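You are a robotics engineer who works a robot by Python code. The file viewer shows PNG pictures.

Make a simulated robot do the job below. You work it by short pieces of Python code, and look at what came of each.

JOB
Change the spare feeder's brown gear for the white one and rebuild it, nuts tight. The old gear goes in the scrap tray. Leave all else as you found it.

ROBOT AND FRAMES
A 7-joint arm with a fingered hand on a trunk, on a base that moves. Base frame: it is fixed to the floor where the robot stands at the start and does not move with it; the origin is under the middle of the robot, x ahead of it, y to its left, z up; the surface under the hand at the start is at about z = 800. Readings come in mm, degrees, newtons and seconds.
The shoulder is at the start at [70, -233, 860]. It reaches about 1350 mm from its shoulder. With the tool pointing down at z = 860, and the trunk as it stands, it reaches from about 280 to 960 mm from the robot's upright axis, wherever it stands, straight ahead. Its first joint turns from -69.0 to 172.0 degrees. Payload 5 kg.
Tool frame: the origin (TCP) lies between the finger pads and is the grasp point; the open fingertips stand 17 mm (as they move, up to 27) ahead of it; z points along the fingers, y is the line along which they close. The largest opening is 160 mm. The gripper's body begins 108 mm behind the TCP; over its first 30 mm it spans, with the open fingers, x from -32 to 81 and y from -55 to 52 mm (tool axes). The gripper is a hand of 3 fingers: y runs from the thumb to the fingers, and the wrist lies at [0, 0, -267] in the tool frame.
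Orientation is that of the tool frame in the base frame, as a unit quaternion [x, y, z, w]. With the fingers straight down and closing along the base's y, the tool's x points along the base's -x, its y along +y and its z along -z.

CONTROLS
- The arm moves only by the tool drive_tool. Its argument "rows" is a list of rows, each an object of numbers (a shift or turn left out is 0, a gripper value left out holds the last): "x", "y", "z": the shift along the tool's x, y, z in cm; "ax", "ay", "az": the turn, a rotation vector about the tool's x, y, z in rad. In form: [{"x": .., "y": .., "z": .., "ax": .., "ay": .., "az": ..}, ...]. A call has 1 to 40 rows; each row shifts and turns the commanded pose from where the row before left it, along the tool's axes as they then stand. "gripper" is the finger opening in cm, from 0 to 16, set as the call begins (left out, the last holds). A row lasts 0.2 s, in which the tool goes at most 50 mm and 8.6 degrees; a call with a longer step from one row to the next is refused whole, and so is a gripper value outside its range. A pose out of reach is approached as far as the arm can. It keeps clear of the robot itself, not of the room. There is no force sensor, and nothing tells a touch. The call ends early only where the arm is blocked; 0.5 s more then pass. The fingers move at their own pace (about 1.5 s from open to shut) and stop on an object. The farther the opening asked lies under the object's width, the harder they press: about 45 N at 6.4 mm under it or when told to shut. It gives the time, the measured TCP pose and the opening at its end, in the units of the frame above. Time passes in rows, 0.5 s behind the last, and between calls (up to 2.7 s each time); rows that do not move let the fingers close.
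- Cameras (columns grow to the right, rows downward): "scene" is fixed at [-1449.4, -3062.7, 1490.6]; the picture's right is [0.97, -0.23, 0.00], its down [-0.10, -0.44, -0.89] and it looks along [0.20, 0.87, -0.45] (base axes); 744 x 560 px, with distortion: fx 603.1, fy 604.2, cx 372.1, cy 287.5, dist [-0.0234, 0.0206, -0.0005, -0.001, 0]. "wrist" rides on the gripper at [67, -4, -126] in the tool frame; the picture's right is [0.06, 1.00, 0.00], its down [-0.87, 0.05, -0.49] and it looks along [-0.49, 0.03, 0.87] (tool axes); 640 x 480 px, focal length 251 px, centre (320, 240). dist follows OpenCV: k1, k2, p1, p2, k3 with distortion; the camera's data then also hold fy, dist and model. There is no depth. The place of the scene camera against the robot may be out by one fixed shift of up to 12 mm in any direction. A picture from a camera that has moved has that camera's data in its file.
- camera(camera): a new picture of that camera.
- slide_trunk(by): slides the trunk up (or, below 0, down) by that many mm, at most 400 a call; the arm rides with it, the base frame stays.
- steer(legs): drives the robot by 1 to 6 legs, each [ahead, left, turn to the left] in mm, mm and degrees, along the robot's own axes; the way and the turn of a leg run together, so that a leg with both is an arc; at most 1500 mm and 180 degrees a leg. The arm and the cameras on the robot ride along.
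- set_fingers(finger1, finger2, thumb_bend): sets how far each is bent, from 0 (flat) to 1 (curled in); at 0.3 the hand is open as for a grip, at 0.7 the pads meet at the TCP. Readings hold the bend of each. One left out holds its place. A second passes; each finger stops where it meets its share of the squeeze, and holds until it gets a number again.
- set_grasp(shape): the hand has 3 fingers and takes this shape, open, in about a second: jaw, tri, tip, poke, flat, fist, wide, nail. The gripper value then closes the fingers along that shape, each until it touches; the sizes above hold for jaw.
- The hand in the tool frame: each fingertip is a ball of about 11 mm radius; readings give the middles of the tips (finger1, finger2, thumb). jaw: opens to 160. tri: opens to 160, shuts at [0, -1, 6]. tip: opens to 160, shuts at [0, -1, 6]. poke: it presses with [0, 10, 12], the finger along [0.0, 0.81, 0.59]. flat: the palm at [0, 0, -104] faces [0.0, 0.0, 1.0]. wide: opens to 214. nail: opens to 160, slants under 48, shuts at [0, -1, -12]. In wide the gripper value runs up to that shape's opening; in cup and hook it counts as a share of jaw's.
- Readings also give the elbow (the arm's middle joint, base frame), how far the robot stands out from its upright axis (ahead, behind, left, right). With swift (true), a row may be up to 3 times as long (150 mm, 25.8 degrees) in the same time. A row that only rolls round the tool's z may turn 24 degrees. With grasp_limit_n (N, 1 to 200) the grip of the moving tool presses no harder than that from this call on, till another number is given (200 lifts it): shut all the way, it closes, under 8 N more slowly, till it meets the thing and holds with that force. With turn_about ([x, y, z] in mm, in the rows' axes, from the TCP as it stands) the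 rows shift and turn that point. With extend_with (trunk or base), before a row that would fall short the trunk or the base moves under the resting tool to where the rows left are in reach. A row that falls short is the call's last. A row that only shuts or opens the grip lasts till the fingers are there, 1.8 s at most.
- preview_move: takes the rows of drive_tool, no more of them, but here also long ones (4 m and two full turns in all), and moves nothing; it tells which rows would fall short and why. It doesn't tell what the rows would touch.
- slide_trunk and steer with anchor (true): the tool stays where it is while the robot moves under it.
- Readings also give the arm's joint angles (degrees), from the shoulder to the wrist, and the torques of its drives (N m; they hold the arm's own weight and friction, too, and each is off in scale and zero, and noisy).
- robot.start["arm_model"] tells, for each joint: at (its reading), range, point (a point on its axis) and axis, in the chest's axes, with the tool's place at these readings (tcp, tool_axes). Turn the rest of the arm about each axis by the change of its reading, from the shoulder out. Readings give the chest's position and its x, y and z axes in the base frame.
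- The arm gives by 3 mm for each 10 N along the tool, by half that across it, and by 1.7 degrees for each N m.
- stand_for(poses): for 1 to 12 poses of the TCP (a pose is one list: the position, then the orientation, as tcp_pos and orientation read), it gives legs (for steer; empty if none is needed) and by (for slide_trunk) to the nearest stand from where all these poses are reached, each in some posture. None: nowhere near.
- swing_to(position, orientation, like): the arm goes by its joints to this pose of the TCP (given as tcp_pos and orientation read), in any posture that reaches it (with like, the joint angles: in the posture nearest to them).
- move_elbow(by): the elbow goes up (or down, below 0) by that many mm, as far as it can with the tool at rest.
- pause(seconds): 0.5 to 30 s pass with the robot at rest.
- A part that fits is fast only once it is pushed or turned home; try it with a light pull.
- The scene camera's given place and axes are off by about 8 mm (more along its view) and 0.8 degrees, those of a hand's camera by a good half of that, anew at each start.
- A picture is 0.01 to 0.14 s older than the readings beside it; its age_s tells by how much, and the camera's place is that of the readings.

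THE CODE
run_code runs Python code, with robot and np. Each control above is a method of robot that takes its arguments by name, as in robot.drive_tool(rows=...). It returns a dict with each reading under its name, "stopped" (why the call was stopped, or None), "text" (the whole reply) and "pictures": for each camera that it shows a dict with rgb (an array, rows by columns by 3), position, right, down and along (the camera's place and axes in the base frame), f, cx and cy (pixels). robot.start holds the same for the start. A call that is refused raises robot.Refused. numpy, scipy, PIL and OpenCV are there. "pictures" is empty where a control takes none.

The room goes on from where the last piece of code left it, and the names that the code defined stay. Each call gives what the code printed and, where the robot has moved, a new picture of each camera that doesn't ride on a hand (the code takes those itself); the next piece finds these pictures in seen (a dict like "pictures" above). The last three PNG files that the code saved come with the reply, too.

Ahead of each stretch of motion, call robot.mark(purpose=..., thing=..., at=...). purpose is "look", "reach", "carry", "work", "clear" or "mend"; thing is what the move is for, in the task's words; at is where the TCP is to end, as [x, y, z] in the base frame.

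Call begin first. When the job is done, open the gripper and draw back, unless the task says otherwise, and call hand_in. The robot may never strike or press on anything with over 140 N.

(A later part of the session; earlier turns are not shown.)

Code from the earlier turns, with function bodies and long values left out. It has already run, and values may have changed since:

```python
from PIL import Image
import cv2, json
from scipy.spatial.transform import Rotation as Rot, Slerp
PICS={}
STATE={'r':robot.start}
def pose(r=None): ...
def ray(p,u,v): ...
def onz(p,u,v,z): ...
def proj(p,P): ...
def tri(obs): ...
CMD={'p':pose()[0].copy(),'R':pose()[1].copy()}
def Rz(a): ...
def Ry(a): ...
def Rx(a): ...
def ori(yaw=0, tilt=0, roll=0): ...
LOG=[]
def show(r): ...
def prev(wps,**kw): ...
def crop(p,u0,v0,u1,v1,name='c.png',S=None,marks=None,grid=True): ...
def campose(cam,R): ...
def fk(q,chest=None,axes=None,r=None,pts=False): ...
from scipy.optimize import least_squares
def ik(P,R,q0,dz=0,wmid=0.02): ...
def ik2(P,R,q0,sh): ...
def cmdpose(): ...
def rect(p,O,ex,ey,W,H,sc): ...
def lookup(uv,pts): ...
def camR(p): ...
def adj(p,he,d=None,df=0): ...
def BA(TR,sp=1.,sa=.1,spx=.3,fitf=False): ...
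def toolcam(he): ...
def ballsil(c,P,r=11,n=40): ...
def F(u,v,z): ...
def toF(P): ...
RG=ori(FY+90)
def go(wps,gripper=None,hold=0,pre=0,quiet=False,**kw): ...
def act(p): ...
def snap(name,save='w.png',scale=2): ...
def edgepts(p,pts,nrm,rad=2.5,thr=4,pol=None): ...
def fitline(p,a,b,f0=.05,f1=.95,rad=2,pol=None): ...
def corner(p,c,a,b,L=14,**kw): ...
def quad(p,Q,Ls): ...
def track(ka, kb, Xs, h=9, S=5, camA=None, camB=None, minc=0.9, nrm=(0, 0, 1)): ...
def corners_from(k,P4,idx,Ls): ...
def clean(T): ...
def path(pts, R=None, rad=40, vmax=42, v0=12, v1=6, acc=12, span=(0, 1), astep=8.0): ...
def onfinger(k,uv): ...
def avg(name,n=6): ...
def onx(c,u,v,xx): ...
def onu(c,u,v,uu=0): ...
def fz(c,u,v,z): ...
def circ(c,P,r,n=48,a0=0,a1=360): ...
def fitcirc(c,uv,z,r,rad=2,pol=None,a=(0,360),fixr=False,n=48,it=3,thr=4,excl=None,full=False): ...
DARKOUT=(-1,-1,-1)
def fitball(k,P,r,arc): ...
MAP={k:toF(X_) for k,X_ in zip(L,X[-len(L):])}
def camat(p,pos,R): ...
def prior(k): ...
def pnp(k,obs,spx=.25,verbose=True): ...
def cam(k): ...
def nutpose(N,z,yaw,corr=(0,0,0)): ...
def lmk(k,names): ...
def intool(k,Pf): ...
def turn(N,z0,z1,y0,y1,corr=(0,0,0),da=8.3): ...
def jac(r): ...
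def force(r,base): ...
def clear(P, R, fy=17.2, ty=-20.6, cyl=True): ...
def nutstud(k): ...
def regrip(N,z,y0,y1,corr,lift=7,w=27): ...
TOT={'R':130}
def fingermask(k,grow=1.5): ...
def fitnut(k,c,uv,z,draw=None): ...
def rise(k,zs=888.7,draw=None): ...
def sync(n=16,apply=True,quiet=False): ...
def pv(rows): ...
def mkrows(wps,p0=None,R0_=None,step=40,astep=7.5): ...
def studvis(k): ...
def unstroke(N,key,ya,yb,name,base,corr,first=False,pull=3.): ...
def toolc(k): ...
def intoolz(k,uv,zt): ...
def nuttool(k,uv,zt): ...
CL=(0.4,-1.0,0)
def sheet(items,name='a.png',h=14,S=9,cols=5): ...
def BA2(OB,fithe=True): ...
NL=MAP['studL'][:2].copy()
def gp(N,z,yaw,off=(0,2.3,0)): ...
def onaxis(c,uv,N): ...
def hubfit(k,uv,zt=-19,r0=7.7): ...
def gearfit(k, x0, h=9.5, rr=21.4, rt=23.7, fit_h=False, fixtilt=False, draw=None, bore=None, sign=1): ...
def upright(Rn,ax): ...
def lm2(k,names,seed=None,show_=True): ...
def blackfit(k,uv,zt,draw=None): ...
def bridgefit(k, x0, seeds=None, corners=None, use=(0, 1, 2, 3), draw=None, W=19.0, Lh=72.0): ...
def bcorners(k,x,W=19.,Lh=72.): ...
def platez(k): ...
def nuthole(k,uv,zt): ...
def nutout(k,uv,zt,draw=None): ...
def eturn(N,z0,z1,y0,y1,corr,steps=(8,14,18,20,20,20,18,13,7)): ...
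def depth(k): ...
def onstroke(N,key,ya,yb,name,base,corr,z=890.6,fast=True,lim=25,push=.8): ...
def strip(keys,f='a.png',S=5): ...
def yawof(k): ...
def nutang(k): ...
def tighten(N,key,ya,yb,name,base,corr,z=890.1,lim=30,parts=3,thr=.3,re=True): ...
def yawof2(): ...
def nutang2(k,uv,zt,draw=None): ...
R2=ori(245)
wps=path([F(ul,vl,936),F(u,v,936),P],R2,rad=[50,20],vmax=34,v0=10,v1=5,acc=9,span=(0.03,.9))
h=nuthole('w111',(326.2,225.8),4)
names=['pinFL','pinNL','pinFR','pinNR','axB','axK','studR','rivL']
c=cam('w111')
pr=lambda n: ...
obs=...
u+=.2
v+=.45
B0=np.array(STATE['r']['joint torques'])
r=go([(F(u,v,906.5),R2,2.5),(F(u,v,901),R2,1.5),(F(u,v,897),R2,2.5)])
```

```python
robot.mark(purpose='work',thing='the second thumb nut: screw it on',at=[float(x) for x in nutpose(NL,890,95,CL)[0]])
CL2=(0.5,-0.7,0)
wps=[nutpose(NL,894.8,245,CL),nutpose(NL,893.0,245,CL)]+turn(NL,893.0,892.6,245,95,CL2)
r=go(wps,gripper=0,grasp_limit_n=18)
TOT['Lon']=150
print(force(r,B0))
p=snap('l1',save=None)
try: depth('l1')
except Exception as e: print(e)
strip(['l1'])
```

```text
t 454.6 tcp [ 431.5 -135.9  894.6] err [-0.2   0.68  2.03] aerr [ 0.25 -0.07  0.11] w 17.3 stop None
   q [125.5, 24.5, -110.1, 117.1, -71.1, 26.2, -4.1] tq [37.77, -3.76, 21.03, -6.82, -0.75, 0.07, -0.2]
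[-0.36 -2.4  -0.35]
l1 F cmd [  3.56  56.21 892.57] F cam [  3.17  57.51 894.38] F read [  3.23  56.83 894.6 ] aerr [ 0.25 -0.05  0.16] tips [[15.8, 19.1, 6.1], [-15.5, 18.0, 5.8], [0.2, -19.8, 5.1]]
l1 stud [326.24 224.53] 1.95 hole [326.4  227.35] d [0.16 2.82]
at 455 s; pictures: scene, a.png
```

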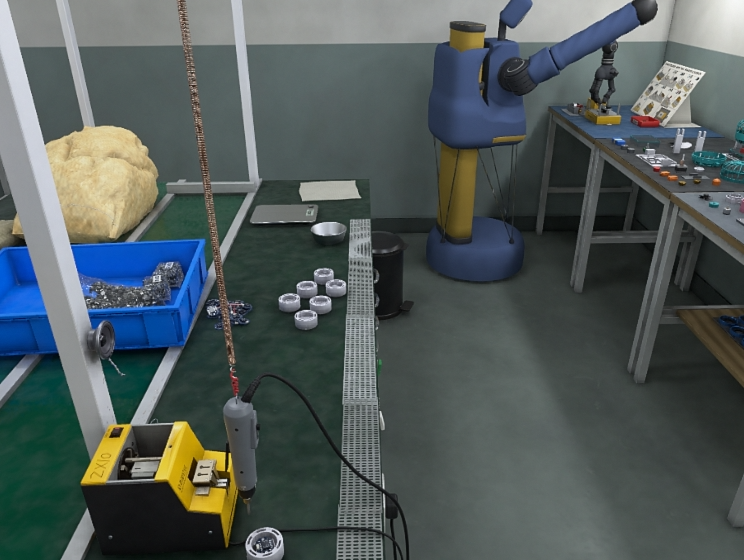

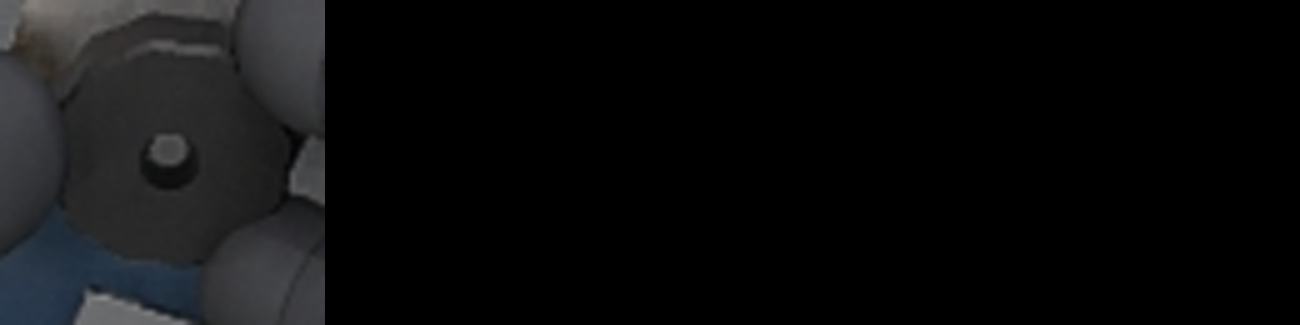

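```python
for i in range(4): onstroke(NL,'Lon',245,95,'l%d'%(i+2),B0,CL2,z=891.3,push=1.3)
strip(['l2','l3','l4','l5'])
```

```text
l2 F cmd [  3.51  56.27 889.97] F cam [  2.45  58.23 891.13] F read [  4.13  58.44 891.1 ] aerr [ 0.25  0.21 -0.1 ] tips [[15.2, 19.4, 6.2], [-15.3, 16.9, 6.5], [0.6, -18.7, 4.4]]
total 300 force [-0.3 -2.1  2.9] t7 -0.23 w 18.1 t 
l2 stud [327.05 226.14] 2.0 hole [327.35 228.92] d [0.29 2.78]
l3 F cmd [  3.56  56.24 889.97] F cam [  2.09  57.63 892.37] F read [  3.11  55.89 891.1 ] aerr [ 0.05  0.05 -0.26] tips [[14.5, 16.5, 5.5], [-15.3, 17.8, 5.8], [0.5, -19.8, 4.3]]
total 450 force [2.6 1.4 5.3] t7 -0.34 w 16.7 t 
l3 stud [325.1  227.38] 2.01 hole [325.21 229.89] d [0.11 2.51]
l4 F cmd [  3.56  56.22 889.97] F cam [  2.4   57.44 890.95] F read [  2.74  56.74 890.1 ] aerr [0.43 0.3  0.24] tips [[14.6, 18.8, 5.2], [-14.4, 17.0, 6.5], [0.1, -20.3, 3.9]]
total 600 force [ 4.6 -3.7  0.4] t7 -0.07 w 18.4 t 
l4 stud [326.96 227.6 ] 1.98 hole [327.18 229.71] d [0.21 2.1 ]
l5 F cmd [  3.55  56.28 889.97] F cam [  2.52  55.83 890.3 ] F read [  2.79  55.42 890.8 ] aerr [ 0.32  0.19 -0.07] tips [[14.9, 16.8, 5.7], [-15.0, 19.0, 5.7], [0.1, -20.2, 3.8]]
total 750 force [-3.1  1.   1.5] t7 -0.15 w 18.7 t 
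l5 stud [325.01 228.39] 1.93 hole [325.91 231.5 ] d [0.91 3.11]
at 481 s; pictures: scene, a.png
```

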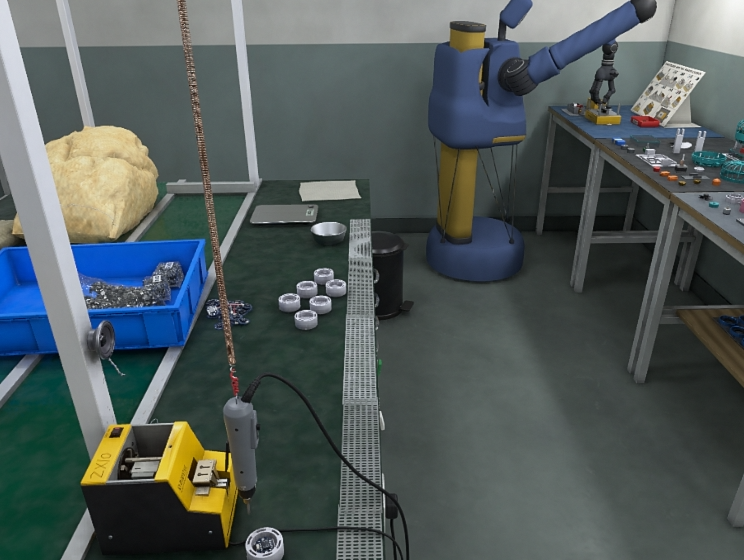

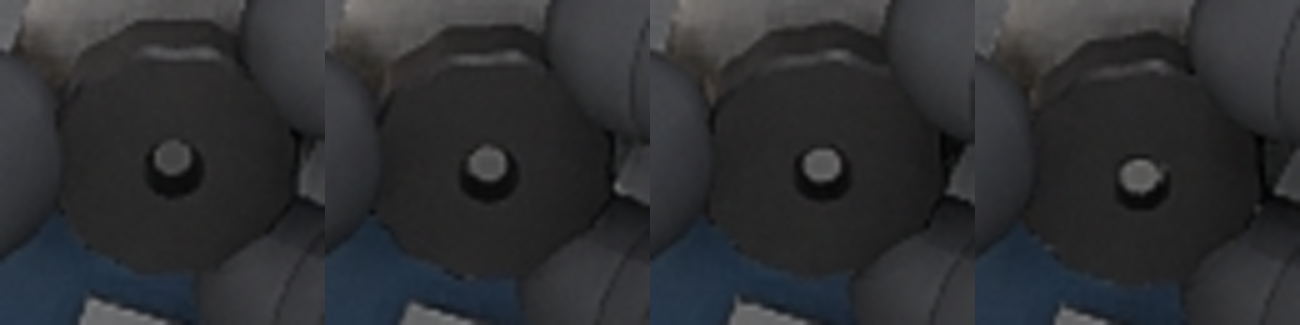

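```python
def depth(k):
    c=toolc(k);g=cv2.GaussianBlur(cv2.cvtColor(PICS[k]['rgb'],cv2.COLOR_RGB2GRAY).astype(np.float32),(0,0),2)[218:238,316:336]
    j,i=np.unravel_index(g.argmax(),g.shape)
    a,ra=fitcirc(c,(316+i,218+j),-3.7,2.15,rad=2,pol=DARKOUT);best=None
    for dy in (0.3,1.3,2.3):
        P,r_,E,res=fitcirc(c,a+[0,dy],-3.7,3.2,rad=1.5,pol=(1,1,1),a=(95,265),fixr=True,full=True)
        sc=np.median(np.abs(res))+.5/len(E)
        if best is None or sc<best[0]: best=(sc,P)
    b=proj(c,best[1])[0];print(k,'stud',a.round(2),round(ra,2),'d',(b-a).round(2));return (b-a)[1]
depth('l5')
for i in range(4): onstroke(NL,'Lon',245,95,'l%d'%(i+6),B0,CL2,z=890.8,push=.8)
strip(['l6','l7','l8','l9'])
```

```text
l5 stud [325.49 229.77] 2.04 d [0.43 1.73]
l6 F cmd [  3.56  56.22 889.97] F cam [  2.53  56.84 889.86] F read [  4.01  56.99 890.4 ] aerr [0.27 0.24 0.01] tips [[15.1, 18.4, 5.2], [-14.4, 17.5, 5.5], [-0.7, -20.1, 5.2]]
total 900 force [ 0.8 -1.8 -0.8] t7 -0.19 w 17.4 t 
l6 stud [326.02 227.62] 2.03 d [0.04 1.45]
l7 F cmd [  3.57  56.26 889.97] F cam [  3.06  57.03 891.52] F read [  3.74  56.32 890.6 ] aerr [0.23 0.32 0.14] tips [[14.8, 18.2, 4.7], [-15.5, 18.4, 6.2], [0.0, -19.4, 3.8]]
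total 1050 force [ 1.4 -1.3  0.1] t7 -0.31 w 18.3 t 
l7 stud [326.77 228.43] 2.07 d [-0.07  0.94]
l8 F cmd [  3.56  56.24 889.97] F cam [  3.58  57.   890.03] F read [  3.44  55.76 890.9 ] aerr [0.28 0.05 0.4 ] tips [[15.4, 19.0, 4.7], [-15.4, 16.4, 4.9], [1.0, -19.7, 4.2]]
total 1200 force [-0.7 -2.3 -0.2] t7 -0.14 w 18.0 t 
l8 stud [326.25 227.55] 2.06 d [0.03 0.63]
l9 F cmd [  3.51  56.26 889.97] F cam [  2.11  56.03 892.16] F read [  1.95  55.56 892.1 ] aerr [ 0.11  0.14 -0.17] tips [[15.0, 15.6, 6.0], [-15.5, 16.5, 6.0], [-0.2, -21.2, 4.4]]
total 1350 force [ 5.6 -0.9 -0.3] t7 -0.14 w 17.7 t 
l9 stud [323.77 227.62] 2.05 d [-0.1   0.34]
at 508 s; pictures: scene, a.png
```

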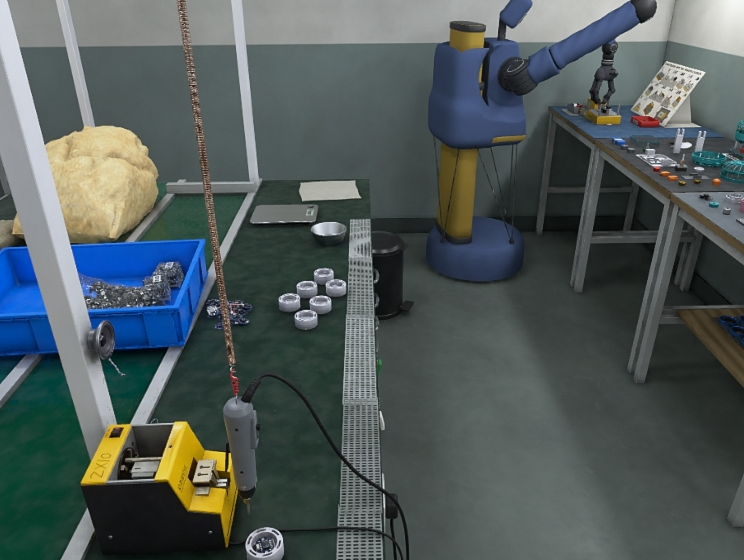

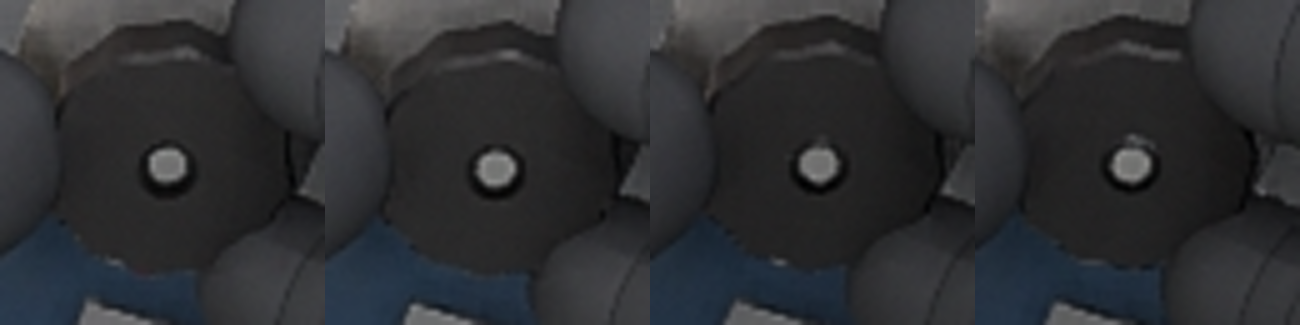

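```python
def tighten2(N,key,ya,yb,name,base,corr,z=890.4,g=0,lim=30,step=37.5,re=True):
    if re: regrip(N,z,yawof2(),ya,corr)
    n=int(round((ya-yb)/step));ys=np.linspace(ya,yb,n+1)
    for i in range(n):
        r=go(turn(N,z-.3*i/n,z-.3*(i+1)/n,ys[i],ys[i+1],corr),gripper=g,grasp_limit_n=lim,pre=1 if (i==0 and re) else 0,quiet=True);TOT[key]+=ys[i]-ys[i+1]
        k='%s_%d'%(name,i);snap(k,save=None);avg(k,2);t7=r['joint torques'][6];tp=np.array(r['fingertips']);f=force(r,base)
        try:
            gg=cv2.GaussianBlur(cv2.cvtColor(PICS[k]['rgb'],cv2.COLOR_RGB2GRAY).astype(np.float32),(0,0),2)[218:238,316:336];j,i2=np.unravel_index(gg.argmax(),gg.shape)
            a=nutang2(k,(316+i2,218+j),3)
        except Exception: a=None
        print('>> yaw',ys[i+1],'total',TOT[key],'t7',t7,'walk',(tp[1,1]-tp[0,1]).round(1),'force',f.round(1),'angle',a)
        if tp[1,1]-tp[0,1]>4 or np.hypot(*f[:2])>10 or t7>.12: return ys[i+1]
    return None
res=tighten2(NL,'Lon',245,95,'l10',B0,CL2);print(res)
strip([k for k in PICS if k.startswith('l10')])
```

```text
l10_0 F cmd [ -0.26  57.47 890.37] F cam [ -0.8   57.46 891.68] F read [ -1.09  56.99 890.4 ] aerr [0.19 0.1  0.13] tips [[14.9, 18.1, 5.9], [-14.9, 16.2, 5.1], [-0.1, -20.0, 3.4]]
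[69, 62, 62]
>> yaw 207.5 total 1387.5 t7 -0.21 walk -1.9 force [ 0.4  0.3 -3.1] angle (array([325.3, 225.8]), np.float64(12.9), np.float64(7.0), np.float64(4.5))
l10_1 F cmd [  1.14  57.98 890.27] F cam [  0.82  58.26 890.61] F read [ -0.13  57.8  891.5 ] aerr [-0.1  -0.16  0.36] tips [[14.9, 18.1, 5.9], [-14.9, 16.2, 5.1], [-0.1, -20.0, 3.4]]
[73, 73, 68]
>> yaw 170.0 total 1425.0 t7 -0.26 walk -1.9 force [ 4.  0. -4.] angle (array([325.2, 226.1]), np.float64(12.93), np.float64(6.3), np.float64(26.3))
l10_2 F cmd [  2.67  57.53 890.17] F cam [  0.9   57.58 892.13] F read [  0.85  58.5  890.1 ] aerr [ 0.19 -0.02  0.13] tips [[14.9, 18.1, 5.9], [-14.9, 16.2, 5.1], [-0.1, -20.0, 3.4]]
[78, 79, 78]
>> yaw 132.5 total 1462.5 t7 -0.12 walk -1.9 force [ 4.3 -2.3 -3.4] angle (array([325.1, 226.3]), np.float64(13.28), np.float64(5.8), np.float64(18.3))
l10_3 F cmd [  3.58  56.22 890.07] F cam [  2.7   57.01 890.57] F read [  2.89  57.99 890.2 ] aerr [0.   0.36 0.37] tips [[14.9, 18.1, 5.9], [-15.4, 17.3, 6.0], [-0.1, -20.0, 3.4]]
[75, 80, 77]
>> yaw 95.0 total 1500.0 t7 -0.08 walk -0.8 force [ 5.4 -3.6 -5.6] angle (array([325.8, 226.8]), np.float64(13.26), np.float64(8.3), np.float64(13.2))
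None
at 519 s; pictures: scene, a.png
```

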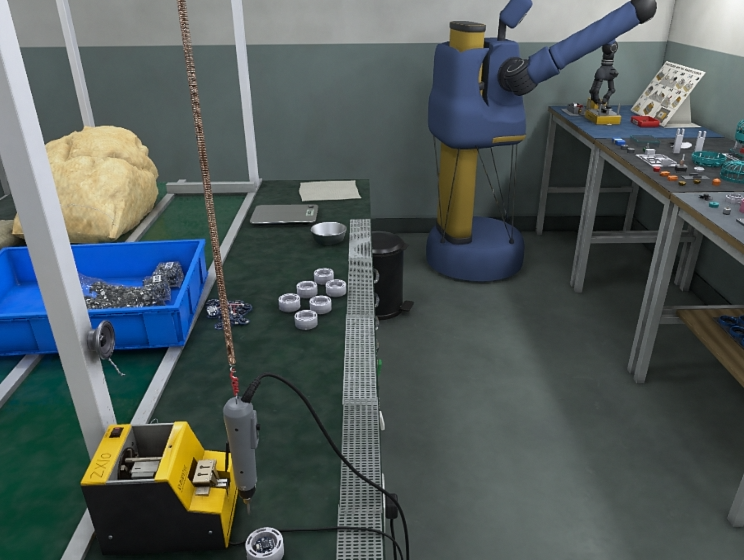

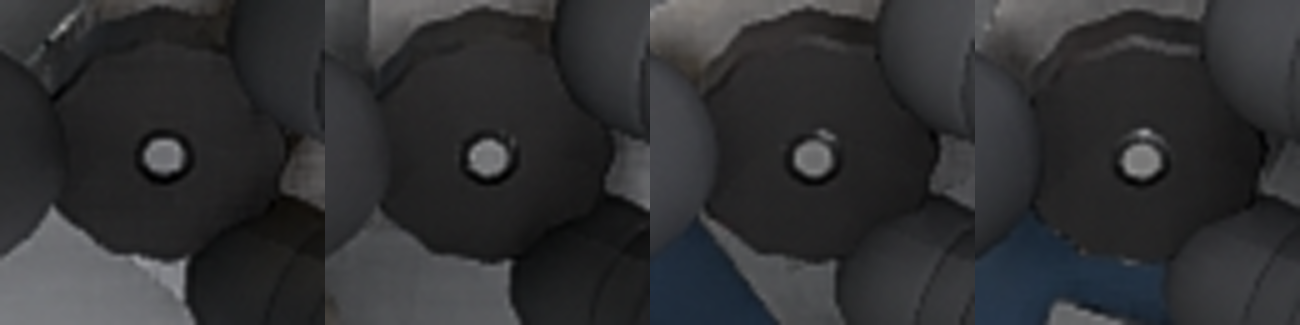

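```python
regrip(NL,890.4,95,200,CL2)
def snug(N,key,y0,y1,name,base,corr,z=890.4,first=False):
    r=go(turn(N,z,z-.1,y0,y1,corr,da=6.5),gripper=11,grasp_limit_n=60,pre=2 if first else 0,quiet=True);TOT[key]+=y0-y1
    snap(name,save=None);avg(name,2);tp=np.array(r['fingertips'])
    gg=cv2.GaussianBlur(cv2.cvtColor(PICS[name]['rgb'],cv2.COLOR_RGB2GRAY).astype(np.float32),(0,0),2)[218:238,316:336];j,i2=np.unravel_index(gg.argmax(),gg.shape)
    a=nutang2(name,(316+i2,218+j),3)
    print('>> yaw',y1,'total',TOT[key],'t7',r['joint torques'][6],'walk',(tp[1,1]-tp[0,1]).round(1),'force',force(r,base).round(1),'angle',a)
snap('l11',save=None);avg('l11',2);print(nutang2('l11',(325.3,226.5),3))
snug(NL,'Lon',200,175,'l12',B0,CL2,first=True)
strip(['l11','l12'])
```

```text
l11 F cmd [ -0.01  57.57 890.37] F cam [ -0.59  58.3  891.07] F read [  0.03  56.5  890.5 ] aerr [-0.09  0.31  0.13] tips [[15.2, 22.8, 5.9], [-14.5, 22.8, 6.1], [0.9, -25.1, 5.3]]
[66, 62, 70]
(array([324.7, 227.4]), np.float64(12.76), np.float64(23.8), np.float64(13.8))
l12 F cmd [  1.01  57.97 890.27] F cam [  1.11  58.61 890.09] F read [  1.25  58.58 889.3 ] aerr [0.05 0.17 0.47] tips [[15.0, 17.3, 5.2], [-15.0, 17.0, 5.0], [-0.1, -20.0, 3.6]]
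[67, 71, 71]
>> yaw 175 total 1525.0 t7 0.03 walk -0.3 force [-1.1 -3.1 -1.9] angle (array([325.8, 228.7]), np.float64(12.92), np.float64(0.0), np.float64(25.0))
at 524 s; pictures: scene, a.png
```

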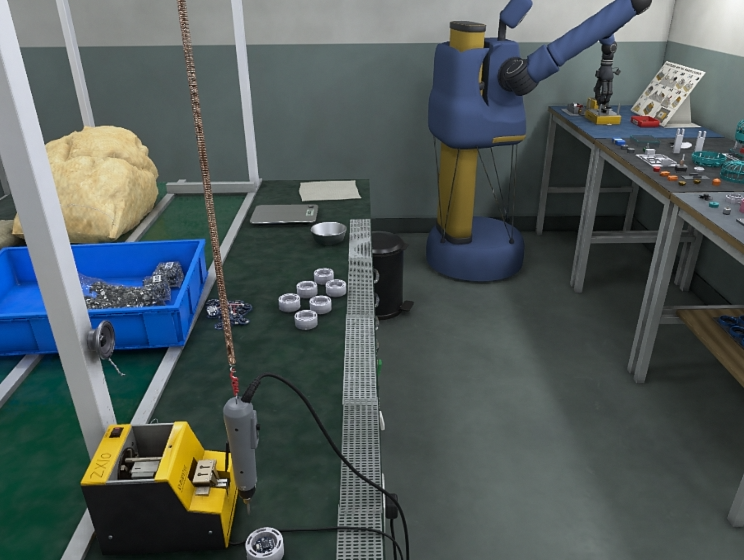

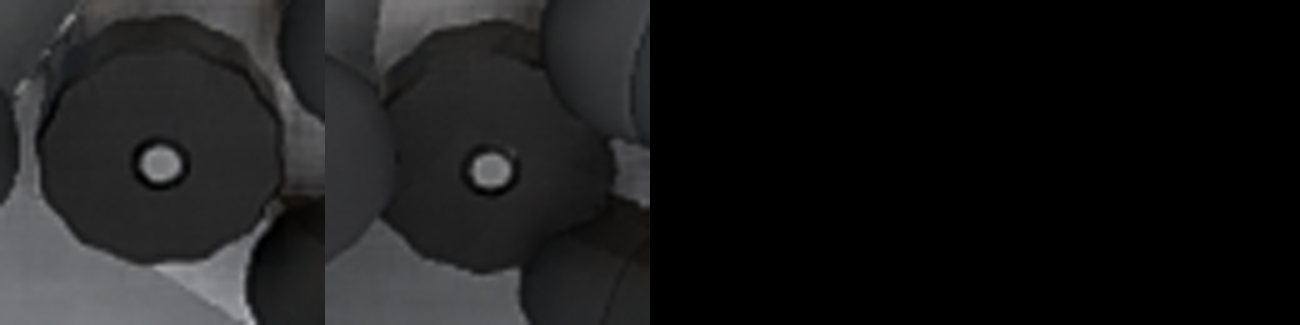

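```python
snug(NL,'Lon',175,150,'l13',B0,CL2)
strip(['l11','l12','l13'])
```

```text
l13 F cmd [  1.99  57.82 890.27] F cam [  2.29  58.61 890.45] F read [  2.27  57.05 889.4 ] aerr [0.11 0.19 0.46] tips [[15.0, 16.1, 4.3], [-15.0, 17.0, 5.0], [0.1, -19.1, 3.6]]
[73, 71, 74]
>> yaw 150 total 1550.0 t7 0.17 walk 0.9 force [-3.8 -2.3  2.2] angle (array([325.8, 229.5]), np.float64(12.89), np.float64(4.5), np.float64(4.5))
at 526 s; pictures: scene, a.png
```

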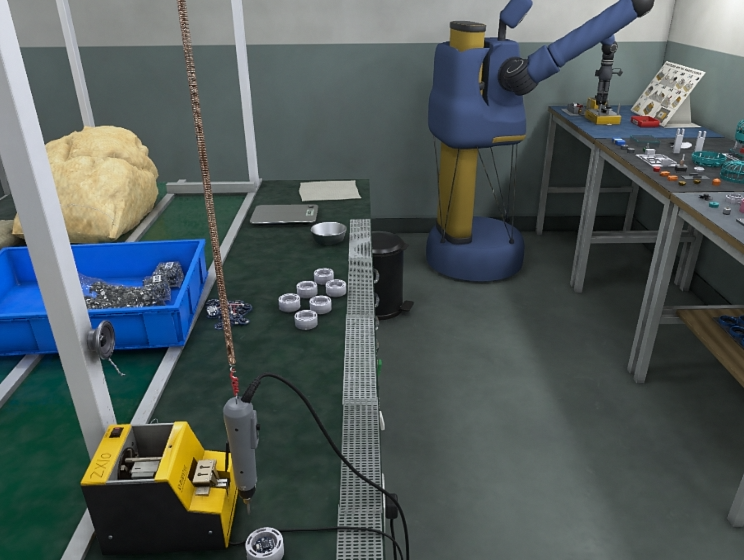

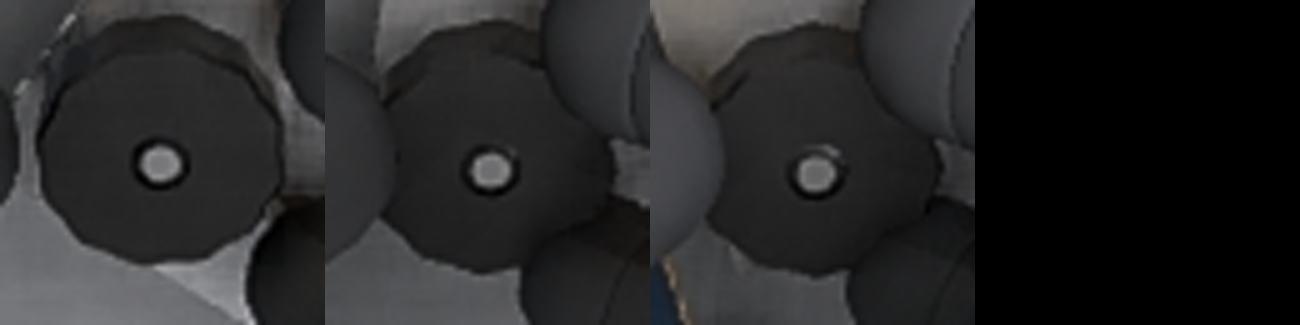

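```python
def ang(k):
    gg=cv2.GaussianBlur(cv2.cvtColor(PICS[k]['rgb'],cv2.COLOR_RGB2GRAY).astype(np.float32),(0,0),2)[216:238,316:336];j,i2=np.unravel_index(gg.argmax(),gg.shape)
    return nutang2(k,(316+i2,216+j),3)
for k in ['w18','w19','w20','w21','w22','w23','w24','w25','w40','w41','w42','w43','w44']:
    try: print(k,toF(PICS[k]['cp']).round(1),round(yawof(k),1),PICS[k]['w'],PICS[k]['tips'][:,1],ang(k));
    except Exception as e: print(k,e)
    try: depth(k)
    except Exception as e: pass
for k in ['l10_0','l10_1','l10_2','l10_3','l12','l13','r11_0','r11_1','r11_2','r14','r15']: depth(k)
for i,l in enumerate(LOG):
    if abs(toF(l['tcp_pos'])[1]-57)<5 and i<62: print(i,toF(l['tcp_pos']).round(1),l['joint angles'][6],l['joint torques'][6],l['width'])
strip(['w41','w42','w43','w44'])
```

```text
w18 [ -0.7 -60.5 893. ] -72.0 27.3 [ 23.6  25.7 -26.2] (array([324. , 227.1]), np.float64(12.54), np.float64(16.9), np.float64(4.9))
w18 stud [323.97 227.05] 2.12 d [-0.04  0.28]
w19 [  0.1 -61.3 890.2] -72.0 17.3 [ 18.5  17.7 -20.6] (array([323.5, 227.1]), np.float64(12.65), np.float64(14.4), np.float64(2.4))
w19 stud [323.46 227.1 ] 2.2 d [-0.15  0.4 ]
w20 [  0.4 -61.7 890.3] -56.0 17.6 [ 17.4  15.9 -20.6] (array([325.2, 227.6]), np.float64(12.76), np.float64(14.3), np.float64(18.3))
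w20 stud [325.16 227.56] 2.17 d [-0.08  0.42]
w21 [  2.1 -61.  890.8] 58.0 17.6 [ 17.4  16.7 -20.6] (array([325.2, 227.9]), np.float64(13.25), np.float64(14.0), np.float64(12.0))
w21 stud [325.23 227.86] 2.1 d [0.04 0.52]
w22 [ -1.1 -61.5 890.3] -75.0 25.9 [ 20.9  23.6 -24.6] (array([324.5, 227. ]), np.float64(12.68), np.float64(26.9), np.float64(11.9))
w22 stud [324.52 227.03] 2.19 d [-0.12  0.38]
w23 [ -0.3 -62.2 894. ] -50.0 18.3 [ 17.3  19.  -19.1] (array([326.6, 224.2]), np.float64(12.74), np.float64(26.4), np.float64(6.4))
w23 stud [326.58 224.15] 2.16 d [-0.02  0.44]
w24 [  3.4 -60.7 892.3] 63.0 17.8 [ 17.3  16.  -19.1] (array([326.8, 225.2]), np.float64(13.14), np.float64(27.3), np.float64(0.3))
w24 stud [326.84 225.17] 2.08 d [0.05 0.6 ]
w25 [  4.1 -60.7 893.5] 63.0 17.3 [ 18.1  18.7 -17.8] (array([327.7, 228.1]), np.float64(13.2), np.float64(13.4), np.float64(16.4))
w25 stud [327.71 228.06] 2.13 d [-0.04  1.  ]
w40 [ -17.7 -185.6  817.5] 63.0 28.7 [ 23.   21.8 -26.3] (array([316.2, 234.6]), np.float64(11.4), np.float64(5.9), np.float64(8.9))
w41 [  3.8  56.9 915. ] 95.0 29.1 [ 24.2  25.7 -26.3] (array([335.1, 227.5]), np.float64(13.42), np.float64(26.4), np.float64(1.4))
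w41 stud [335.11 227.46] 1.03 d [1.04 3.05]
w42 [  3.8  56.9 890. ] 95.0 26.0 [ 22.4  24.  -25.1] (array([324.3, 227. ]), np.float64(13.35), np.float64(28.9), np.float64(3.9))
w42 stud [324.34 227.02] 2.07 d [0.07 0.23]
w43 [ -0.9  56.7 891.4] -115.0 18.7 [ 17.4  16.3 -20.3] (array([325.1, 227.4]), np.float64(12.86), np.float64(27.7), np.float64(2.7))
w43 stud [325.1  227.42] 2.12 d [-0.    0.45]
w44 [ -0.8  56.8 891.7] -115.0 17.7 [ 18.6  17.6 -18.8] (array([326.4, 225.2]), np.float64(12.78), np.float64(26.9), np.float64(1.9))
w44 stud [326.43 225.18] 2.16 d [-0.05  0.66]
l10_0 stud [325.32 225.78] 2.1 d [0.01 0.46]
l10_1 stud [325.18 226.14] 2.11 d [0.07 0.3 ]
l10_2 stud [325.15 226.33] 2.06 d [0.09 0.16]
l10_3 stud [325.82 226.78] 2.02 d [-0.09  0.06]
l12 stud [325.76 228.68] 2.06 d [-0.24  0.15]
l13 stud [325.77 229.47] 2.04 d [-0.09  0.09]
r11_0 stud [326.36 228.1 ] 2.16 d [-0.09  0.41]
r11_1 stud [325.93 227.95] 2.13 d [-0.14  0.37]
r11_2 stud [325.46 227.97] 2.2 d [-0.09  0.29]
r14 stud [323.11 226.57] 2.06 d [0.04 0.05]
r15 stud [325.87 227.81] 2.1 d [-0.18  0.16]
49 [  3.1  57.5 915.5] -3.2 -0.07 29.1
50 [  1.7  55.9 891.5] -2.5 -0.15 26.0
51 [ -2.1  54.5 891.2] -149.0 -0.12 18.7
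52 [  4.2  57.5 891.1] -2.6 -0.24 26.1
53 [ -1.5  54.  891.9] -148.6 0.01 17.7
54 [  3.   55.7 891.3] -2.7 -0.18 27.2
55 [ -1.1  56.8 889.9] -148.8 -0.19 17.7
56 [  2.7  56.8 891. ] -2.5 -0.03 27.7
57 [ -1.6  56.  892.8] -148.7 -0.06 18.6
58 [  1.5  57.1 892.4] -2.5 0.0 26.9
59 [ -1.7  54.6 891.9] -148.9 -0.19 16.1
60 [  3.4  56.1 892.8] -2.5 -0.16 26.4
61 [ -1.3  56.2 892. ] -149.1 -0.14 18.9
at 526 s; pictures: a.png
```

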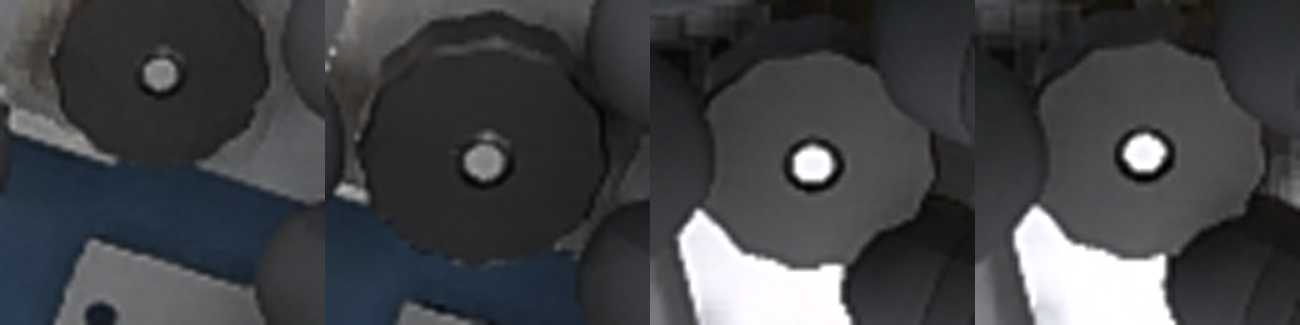

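```python
snug(NL,'Lon',150,130,'l14',B0,CL2)
strip(['l11','l12','l13','l14'])
```

```text
l14 F cmd [  2.78  57.41 890.27] F cam [  1.81  58.51 891.32] F read [  3.42  58.4  890.9 ] aerr [ 0.   -0.1   0.77] tips [[15.0, 16.1, 4.3], [-14.9, 18.4, 4.9], [0.1, -19.1, 3.6]]
[76, 78, 80]
>> yaw 130 total 1570.0 t7 0.34 walk 2.3 force [-4.  -0.2  3.1] angle (array([326.1, 229.6]), np.float64(13.37), np.float64(7.8), np.float64(17.8))
at 527 s; pictures: scene, a.png
```

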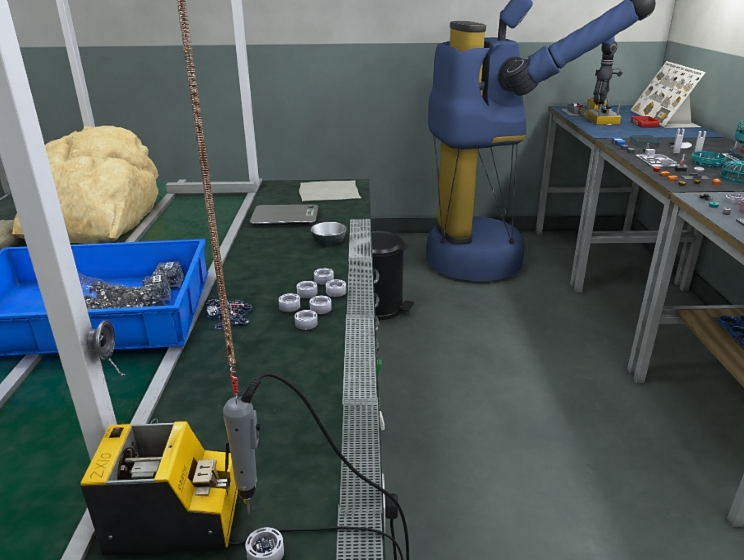

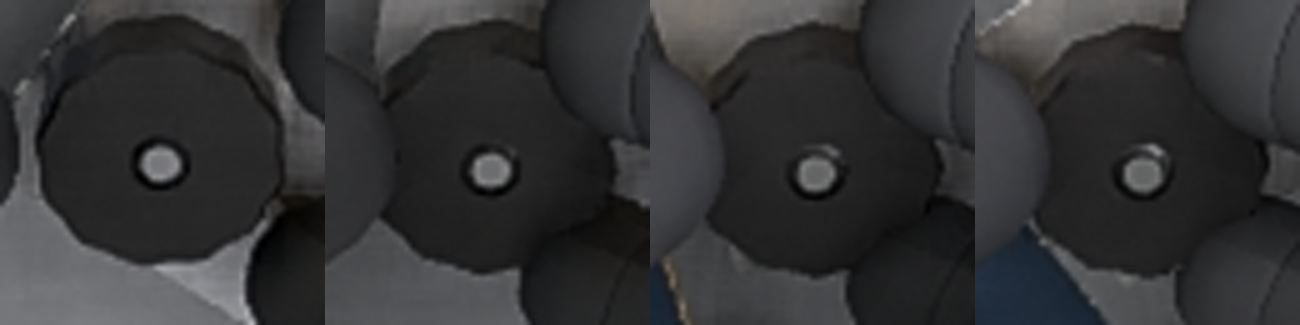

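```python
for k in ['w%d'%i for i in range(4,17)]:
    p=PICS[k];print(k,toF(p['cp']).round(1) if 'cp' in p else None,toF(p['tcp']).round(1),toF(act(p)[0]).round(1),p.get('w'),np.array(p['tips']).tolist() if 'tips' in p else None)
Image.fromarray(np.vstack([np.hstack([PICS['w12']['rgb'],PICS['w13']['rgb']]),np.hstack([PICS['w14']['rgb'],PICS['w15']['rgb']])])).save('a.png')
Image.fromarray(np.vstack([np.hstack([PICS['w6']['rgb'],PICS['w7']['rgb']]),np.hstack([PICS['w8']['rgb'],PICS['w9']['rgb']])])).save('b.png')
```

```text
w4 [   0.   -0. 1005.] [  -0.4    0.  1004.9] [  -0.9    2.4 1004.6] 99.4 [[15.0, 59.8, 5.6], [-15.0, 59.6, 6.0], [-0.3, -62.0, 5.3]]
w5 [ -0.3  -2.  938. ] [  0.3  -2.8 937.7] [ -0.2  -1.9 937.7] 81.0 [[14.8, 50.4, 6.2], [-14.8, 51.2, 6.2], [-0.4, -53.0, 5.2]]
w6 [ -0.3  -2.  938. ] [  0.3  -2.5 937.4] [ -0.2  -1.6 937.4] 57.4 [[15.0, 39.8, 6.2], [-15.8, 39.4, 5.3], [0.0, -39.9, 4.3]]
w7 [  -0.3   -2.  1012. ] [   2.1   -2.3 1015. ] [   0.    -2.  1015.6] 57.4 [[15.0, 39.8, 6.2], [-15.8, 39.4, 5.3], [0.0, -39.9, 4.3]]
w8 [ 70. 285. 841.] [ 68.5 285.7 842.8] [ 67.6 286.1 842.9] 57.3 [[15.0, 39.8, 6.2], [-15.8, 39.4, 5.3], [0.0, -39.9, 4.3]]
w9 [ 70. 285. 841.] [ 69.2 285.6 844. ] [ 68.5 285.  843.5] 84.3 [[15.2, 52.4, 5.4], [-15.6, 53.3, 6.8], [0.4, -54.2, 4.7]]
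w10 [ -0.  -2. 990.] [  0.7  -4.5 991. ] [ -0.   -4.1 992.2] 84.3 [[15.2, 52.4, 5.4], [-15.6, 53.3, 6.8], [0.4, -54.2, 4.7]]
w11 [ -0.6  -1.5 920. ] [ -1.3  -3.3 919.7] [ -0.7  -3.1 921. ] 77.3 [[15.7, 48.8, 5.9], [-15.1, 50.3, 5.5], [-0.6, -51.4, 3.5]]
w12 [ -0.6  -1.5 920. ] [  0.1  -2.6 919.8] [ -1.3  -3.3 920.1] 53.0 [[14.7, 36.1, 6.2], [-15.1, 35.9, 6.2], [-0.3, -37.9, 3.8]]
w13 [ -0.6  -1.5 948. ] [ -0.9  -2.2 950.3] [ -2.   -1.8 952. ] 53.0 [[14.7, 36.1, 6.2], [-15.1, 35.9, 6.2], [-0.3, -37.9, 3.8]]
w14 [-70. 215. 826.] [-68.5 215.2 829.7] [-72. 217. 829.] 53.0 [[14.7, 36.1, 6.2], [-15.1, 35.9, 6.2], [-0.3, -37.9, 3.8]]
w15 [-70. 215. 826.] [-69.1 216.  826.6] [-70.3 216.2 826.8] 77.2 [[14.4, 48.4, 6.2], [-15.0, 48.8, 6.3], [0.6, -51.6, 3.6]]
w16 [-25.  40. 965.] [-23.2  38.4 965. ] [-26.5  40.2 965.7] 77.8 [[14.4, 48.4, 6.2], [-15.0, 48.8, 6.3], [0.0, -51.2, 4.5]]
at 527 s; pictures: a.png, b.png
```

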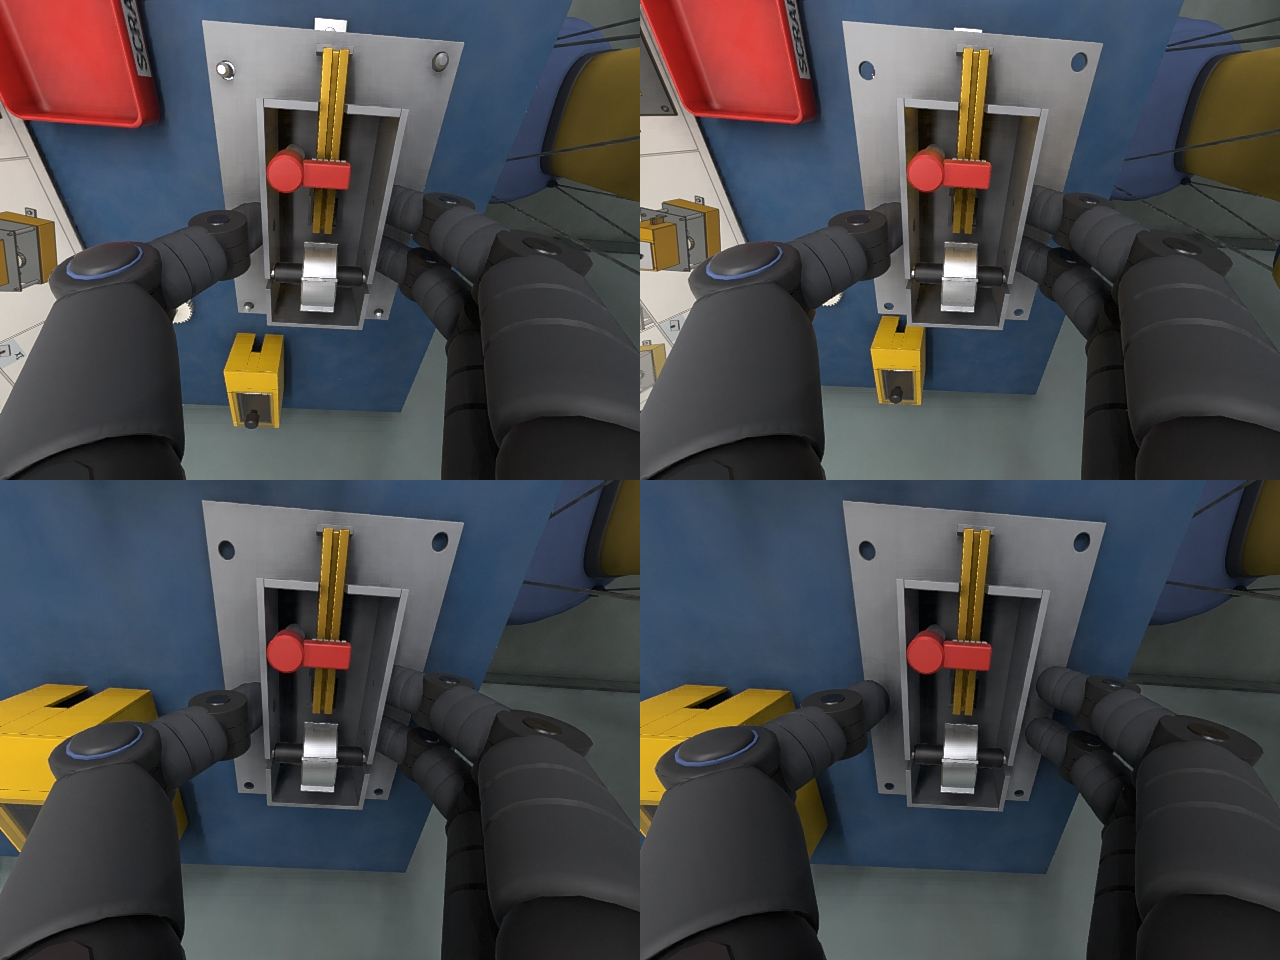

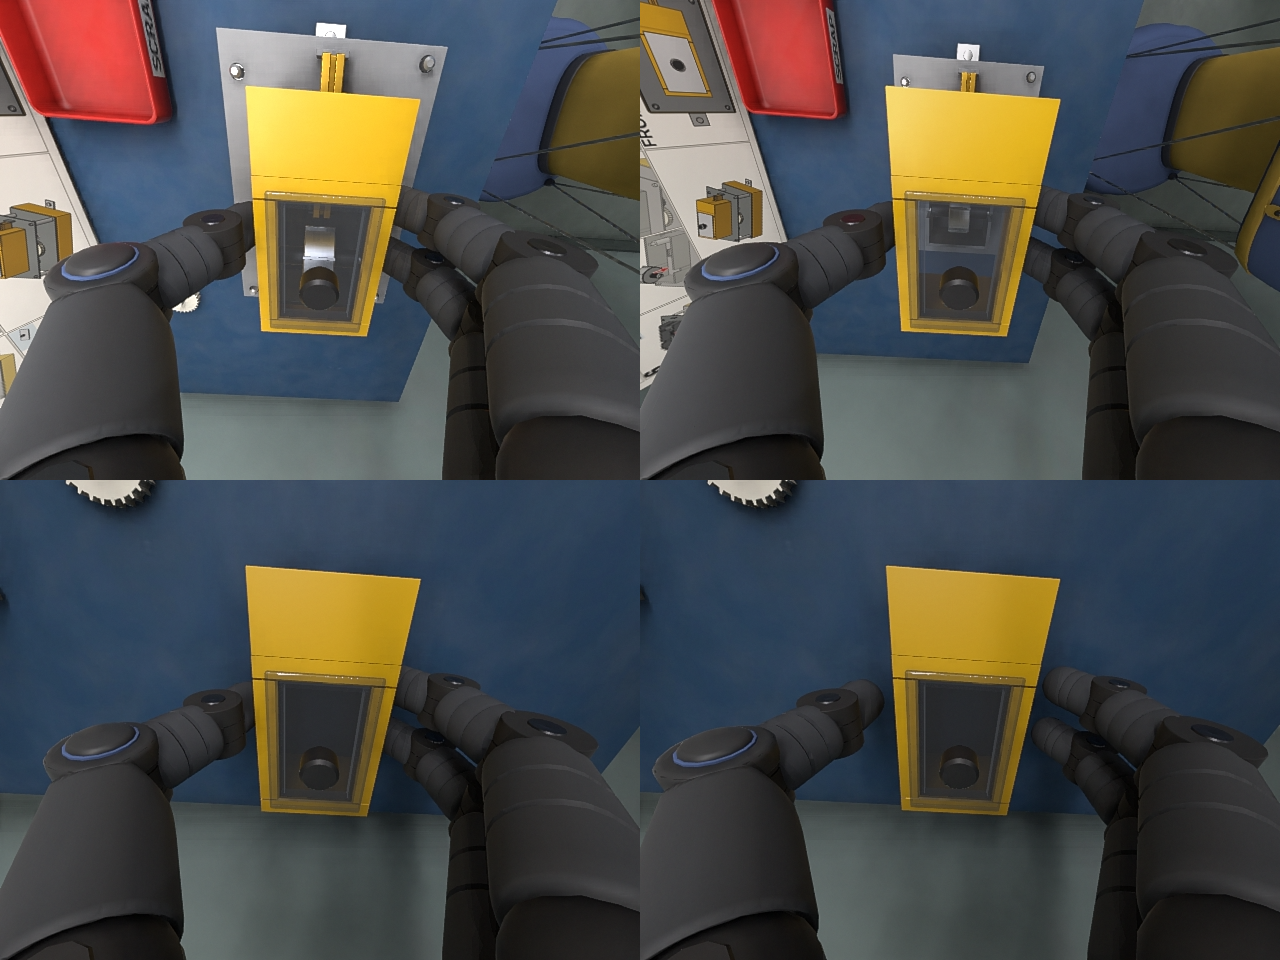

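```python
robot.mark(purpose='clear',thing='the second thumb nut',at=[float(x) for x in nutpose(NL,926,130,CL2)[0]])
r=go([nutpose(NL,893,130,CL2),nutpose(NL,906,130,CL2),nutpose(NL,926,125,CL2)],gripper=28,grasp_limit_n=45,pre=1)
p=snap('w113',save='b.png')
robot.mark(purpose='reach',thing='the deck',at=[float(x) for x in F(-70,215,827)])
u,v,z=toF(CMD['p'])
wps=path([F(u-4,v+8,945),F(-70,215,935),F(-70,215,827.5)],RG,rad=[16,45],vmax=38,v0=12,v1=6,acc=10,span=(0.03,.62))
print([toF(w[0]).round(0).tolist() for w in wps]);print([round(clear(w[0]+[0,0,1],w[1],fy=50,ty=-52),1) for w in wps])
```

```text
t 528.8 tcp [ 429.7 -136.3  925.2] err [-1.61 -0.9  -0.77] aerr [ 0.1  -0.05  0.08] w 28.0 stop None
   q [130.5, 23.6, -112.8, 116.6, -68.7, 30.2, -34.4] tq [38.61, -4.34, 23.24, -8.94, -0.22, 0.08, -0.15]
w113 F cmd [  2.94  57.28 925.97] F cam [  2.34  56.39 924.8 ] F read [  1.54  56.09 925.2 ] aerr [ 0.03 -0.17  0.26] tips [[15.3, 23.2, 5.2], [-14.8, 22.4, 6.0], [-0.5, -25.2, 3.9]]
[[0.0, 62.0, 936.0], [-8.0, 80.0, 944.0], [-19.0, 105.0, 942.0], [-31.0, 130.0, 941.0], [-42.0, 155.0, 939.0], [-54.0, 180.0, 937.0], [-64.0, 203.0, 926.0], [-70.0, 214.0, 902.0], [-70.0, 215.0, 875.0], [-70.0, 215.0, 849.0], [-70.0, 215.0, 833.0], [-70.0, 215.0, 827.0]]
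[np.float64(26.4), np.float64(31.4), np.float64(27.6), np.float64(32.8), np.float64(57.6), np.float64(88.1), np.float64(115.3), np.float64(122.4), np.float64(121.3), np.float64(121.3), np.float64(121.4), np.float64(121.7)]
at 529 s; pictures: scene, b.png
```

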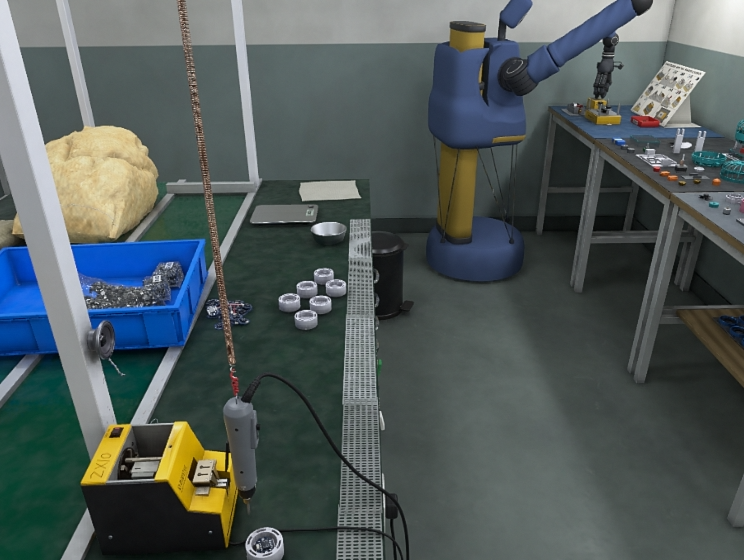

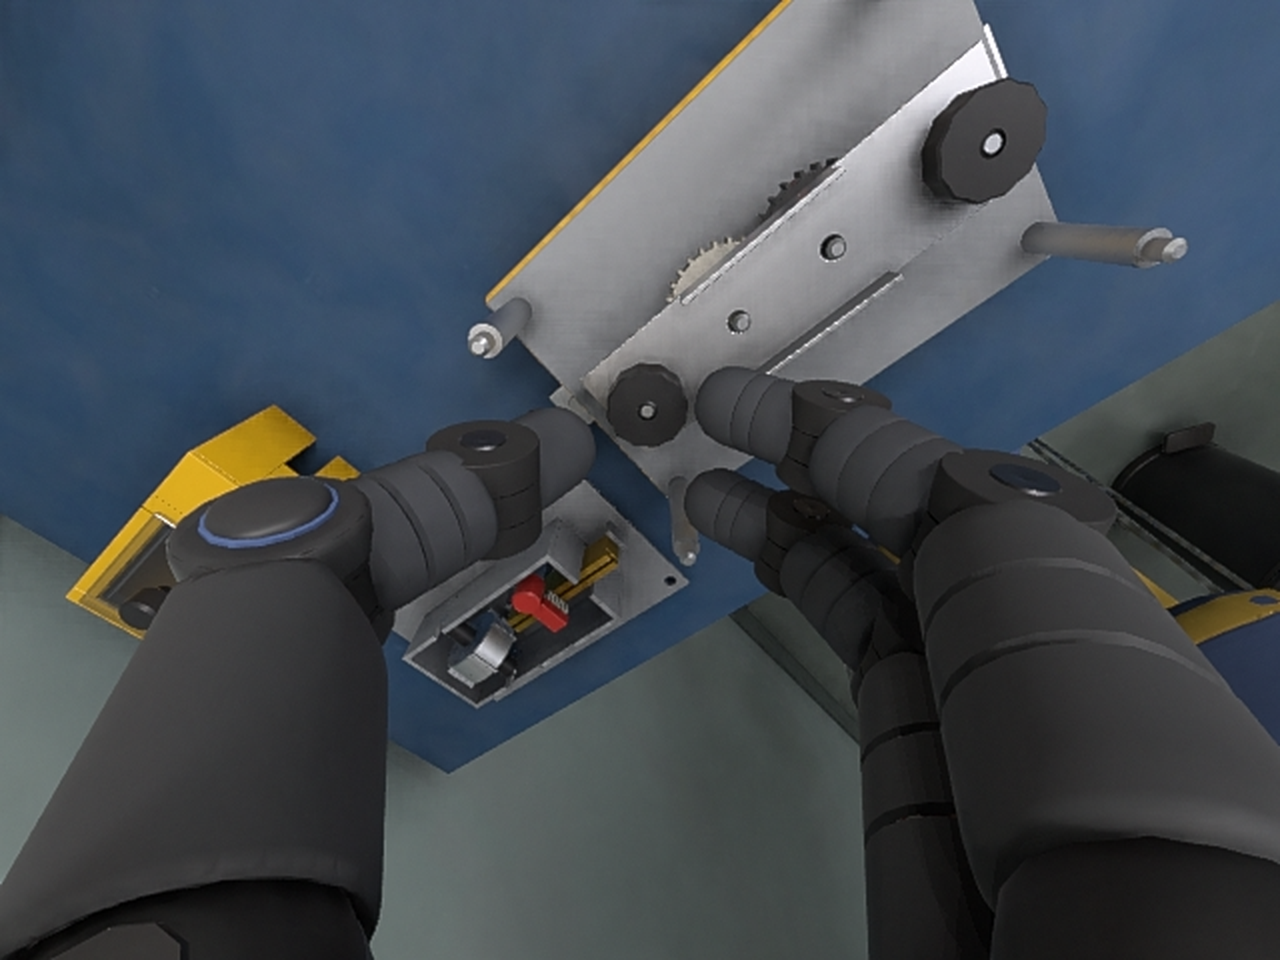

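```python
r=go(wps,gripper=80)
p=snap('w114'); avg('w114',2)
DH=np.array([MAP[n][:2] for n in ('pinFR','pinNR','pinNL','pinFL')])
def deckfit(k,seeds,x0=(0,0,25,0,0,0),use=(0,1,2,3),rad=2.):
    # pose in the tool frame of the deck's top face; deck axes: x=-v, y=-u, origin at F(0.5,-2)
    c=toolc(k);fl=np.array([1,-1,-1.]);H=np.c_[-(DH[:,1]+2),-(DH[:,0]-.5),0*DH[:,0]]
    model=lambda x,P:(x[:3]+P@Rot.from_euler('xyz',x[3:6],degrees=True).as_matrix().T)*fl
    x=np.array(x0,float);obs=[]
    for i in use:
        Q=model(x,H[i:i+1])[0];q,r_=fitcirc(c,seeds[i] if seeds is not None else proj(c,Q)[0],Q[2],4.2,rad=rad,pol=(1,1,.6));obs.append(q)
    obs=np.array(obs);s_=least_squares(lambda y:np.r_[((proj(c,model(y,H[list(use)]))-obs)/.2).ravel(),y[3:5]/1.],x,loss='soft_l1');x=s_.x
    print(k,'deck',x.round(2),'res',np.abs(s_.fun[:-2]*.2).max().round(2),obs.round(1).tolist())
    return x,model(x,H)*fl
S=[(226.5,70),(439.5,61.5),(379,312),(248.5,305.5)]
for k in ('w13','w14','w15','w114'):
    try: deckfit(k,S,rad=3)
    except Exception as e: print(k,e)
```

```text
t 531.6 tcp [388.6  32.6 827.2] err [-2.05 -0.99 -0.27] aerr [-0.15  0.18  0.11] w 78.8 stop None
   q [119.0, 7.6, -106.5, 112.7, -67.6, 21.8, 26.0] tq [41.1, 0.92, 24.86, -6.3, -0.16, -0.04, -0.14]
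w114 F cmd [-70.04 215.03 827.47] F cam [-74.   215.28 828.45] F read [-71.86 213.66 827.2 ] aerr [-0.11  0.18  0.15] tips [[15.1, 49.8, 6.1], [-14.9, 50.0, 6.3], [-0.2, -51.2, 5.7]]
[63, 66, 64]
w13 deck [-0.53 -0.18 24.52  0.51 -0.5   0.03] res 0.39 [[226.4, 70.3], [438.7, 61.8], [378.1, 311.9], [248.4, 305.8]]
w14 deck [-0.45 -0.16 24.44  0.48 -0.07  0.07] res 0.55 [[226.2, 69.8], [439.5, 61.5], [378.1, 311.4], [248.5, 305.2]]
w15 deck [-0.67  0.24 23.52  0.05 -0.06  0.09] res 0.38 [[226.7, 70.3], [441.4, 61.8], [378.7, 312.9], [248.9, 305.9]]
w114 deck [-1.16 -0.48 22.05  0.11  0.56 -0.57] res 3.42 [[222.3, 74.6], [440.1, 60.3], [378.6, 313.2], [245.6, 307.7]]
at 532 s; pictures: scene, w.png
```

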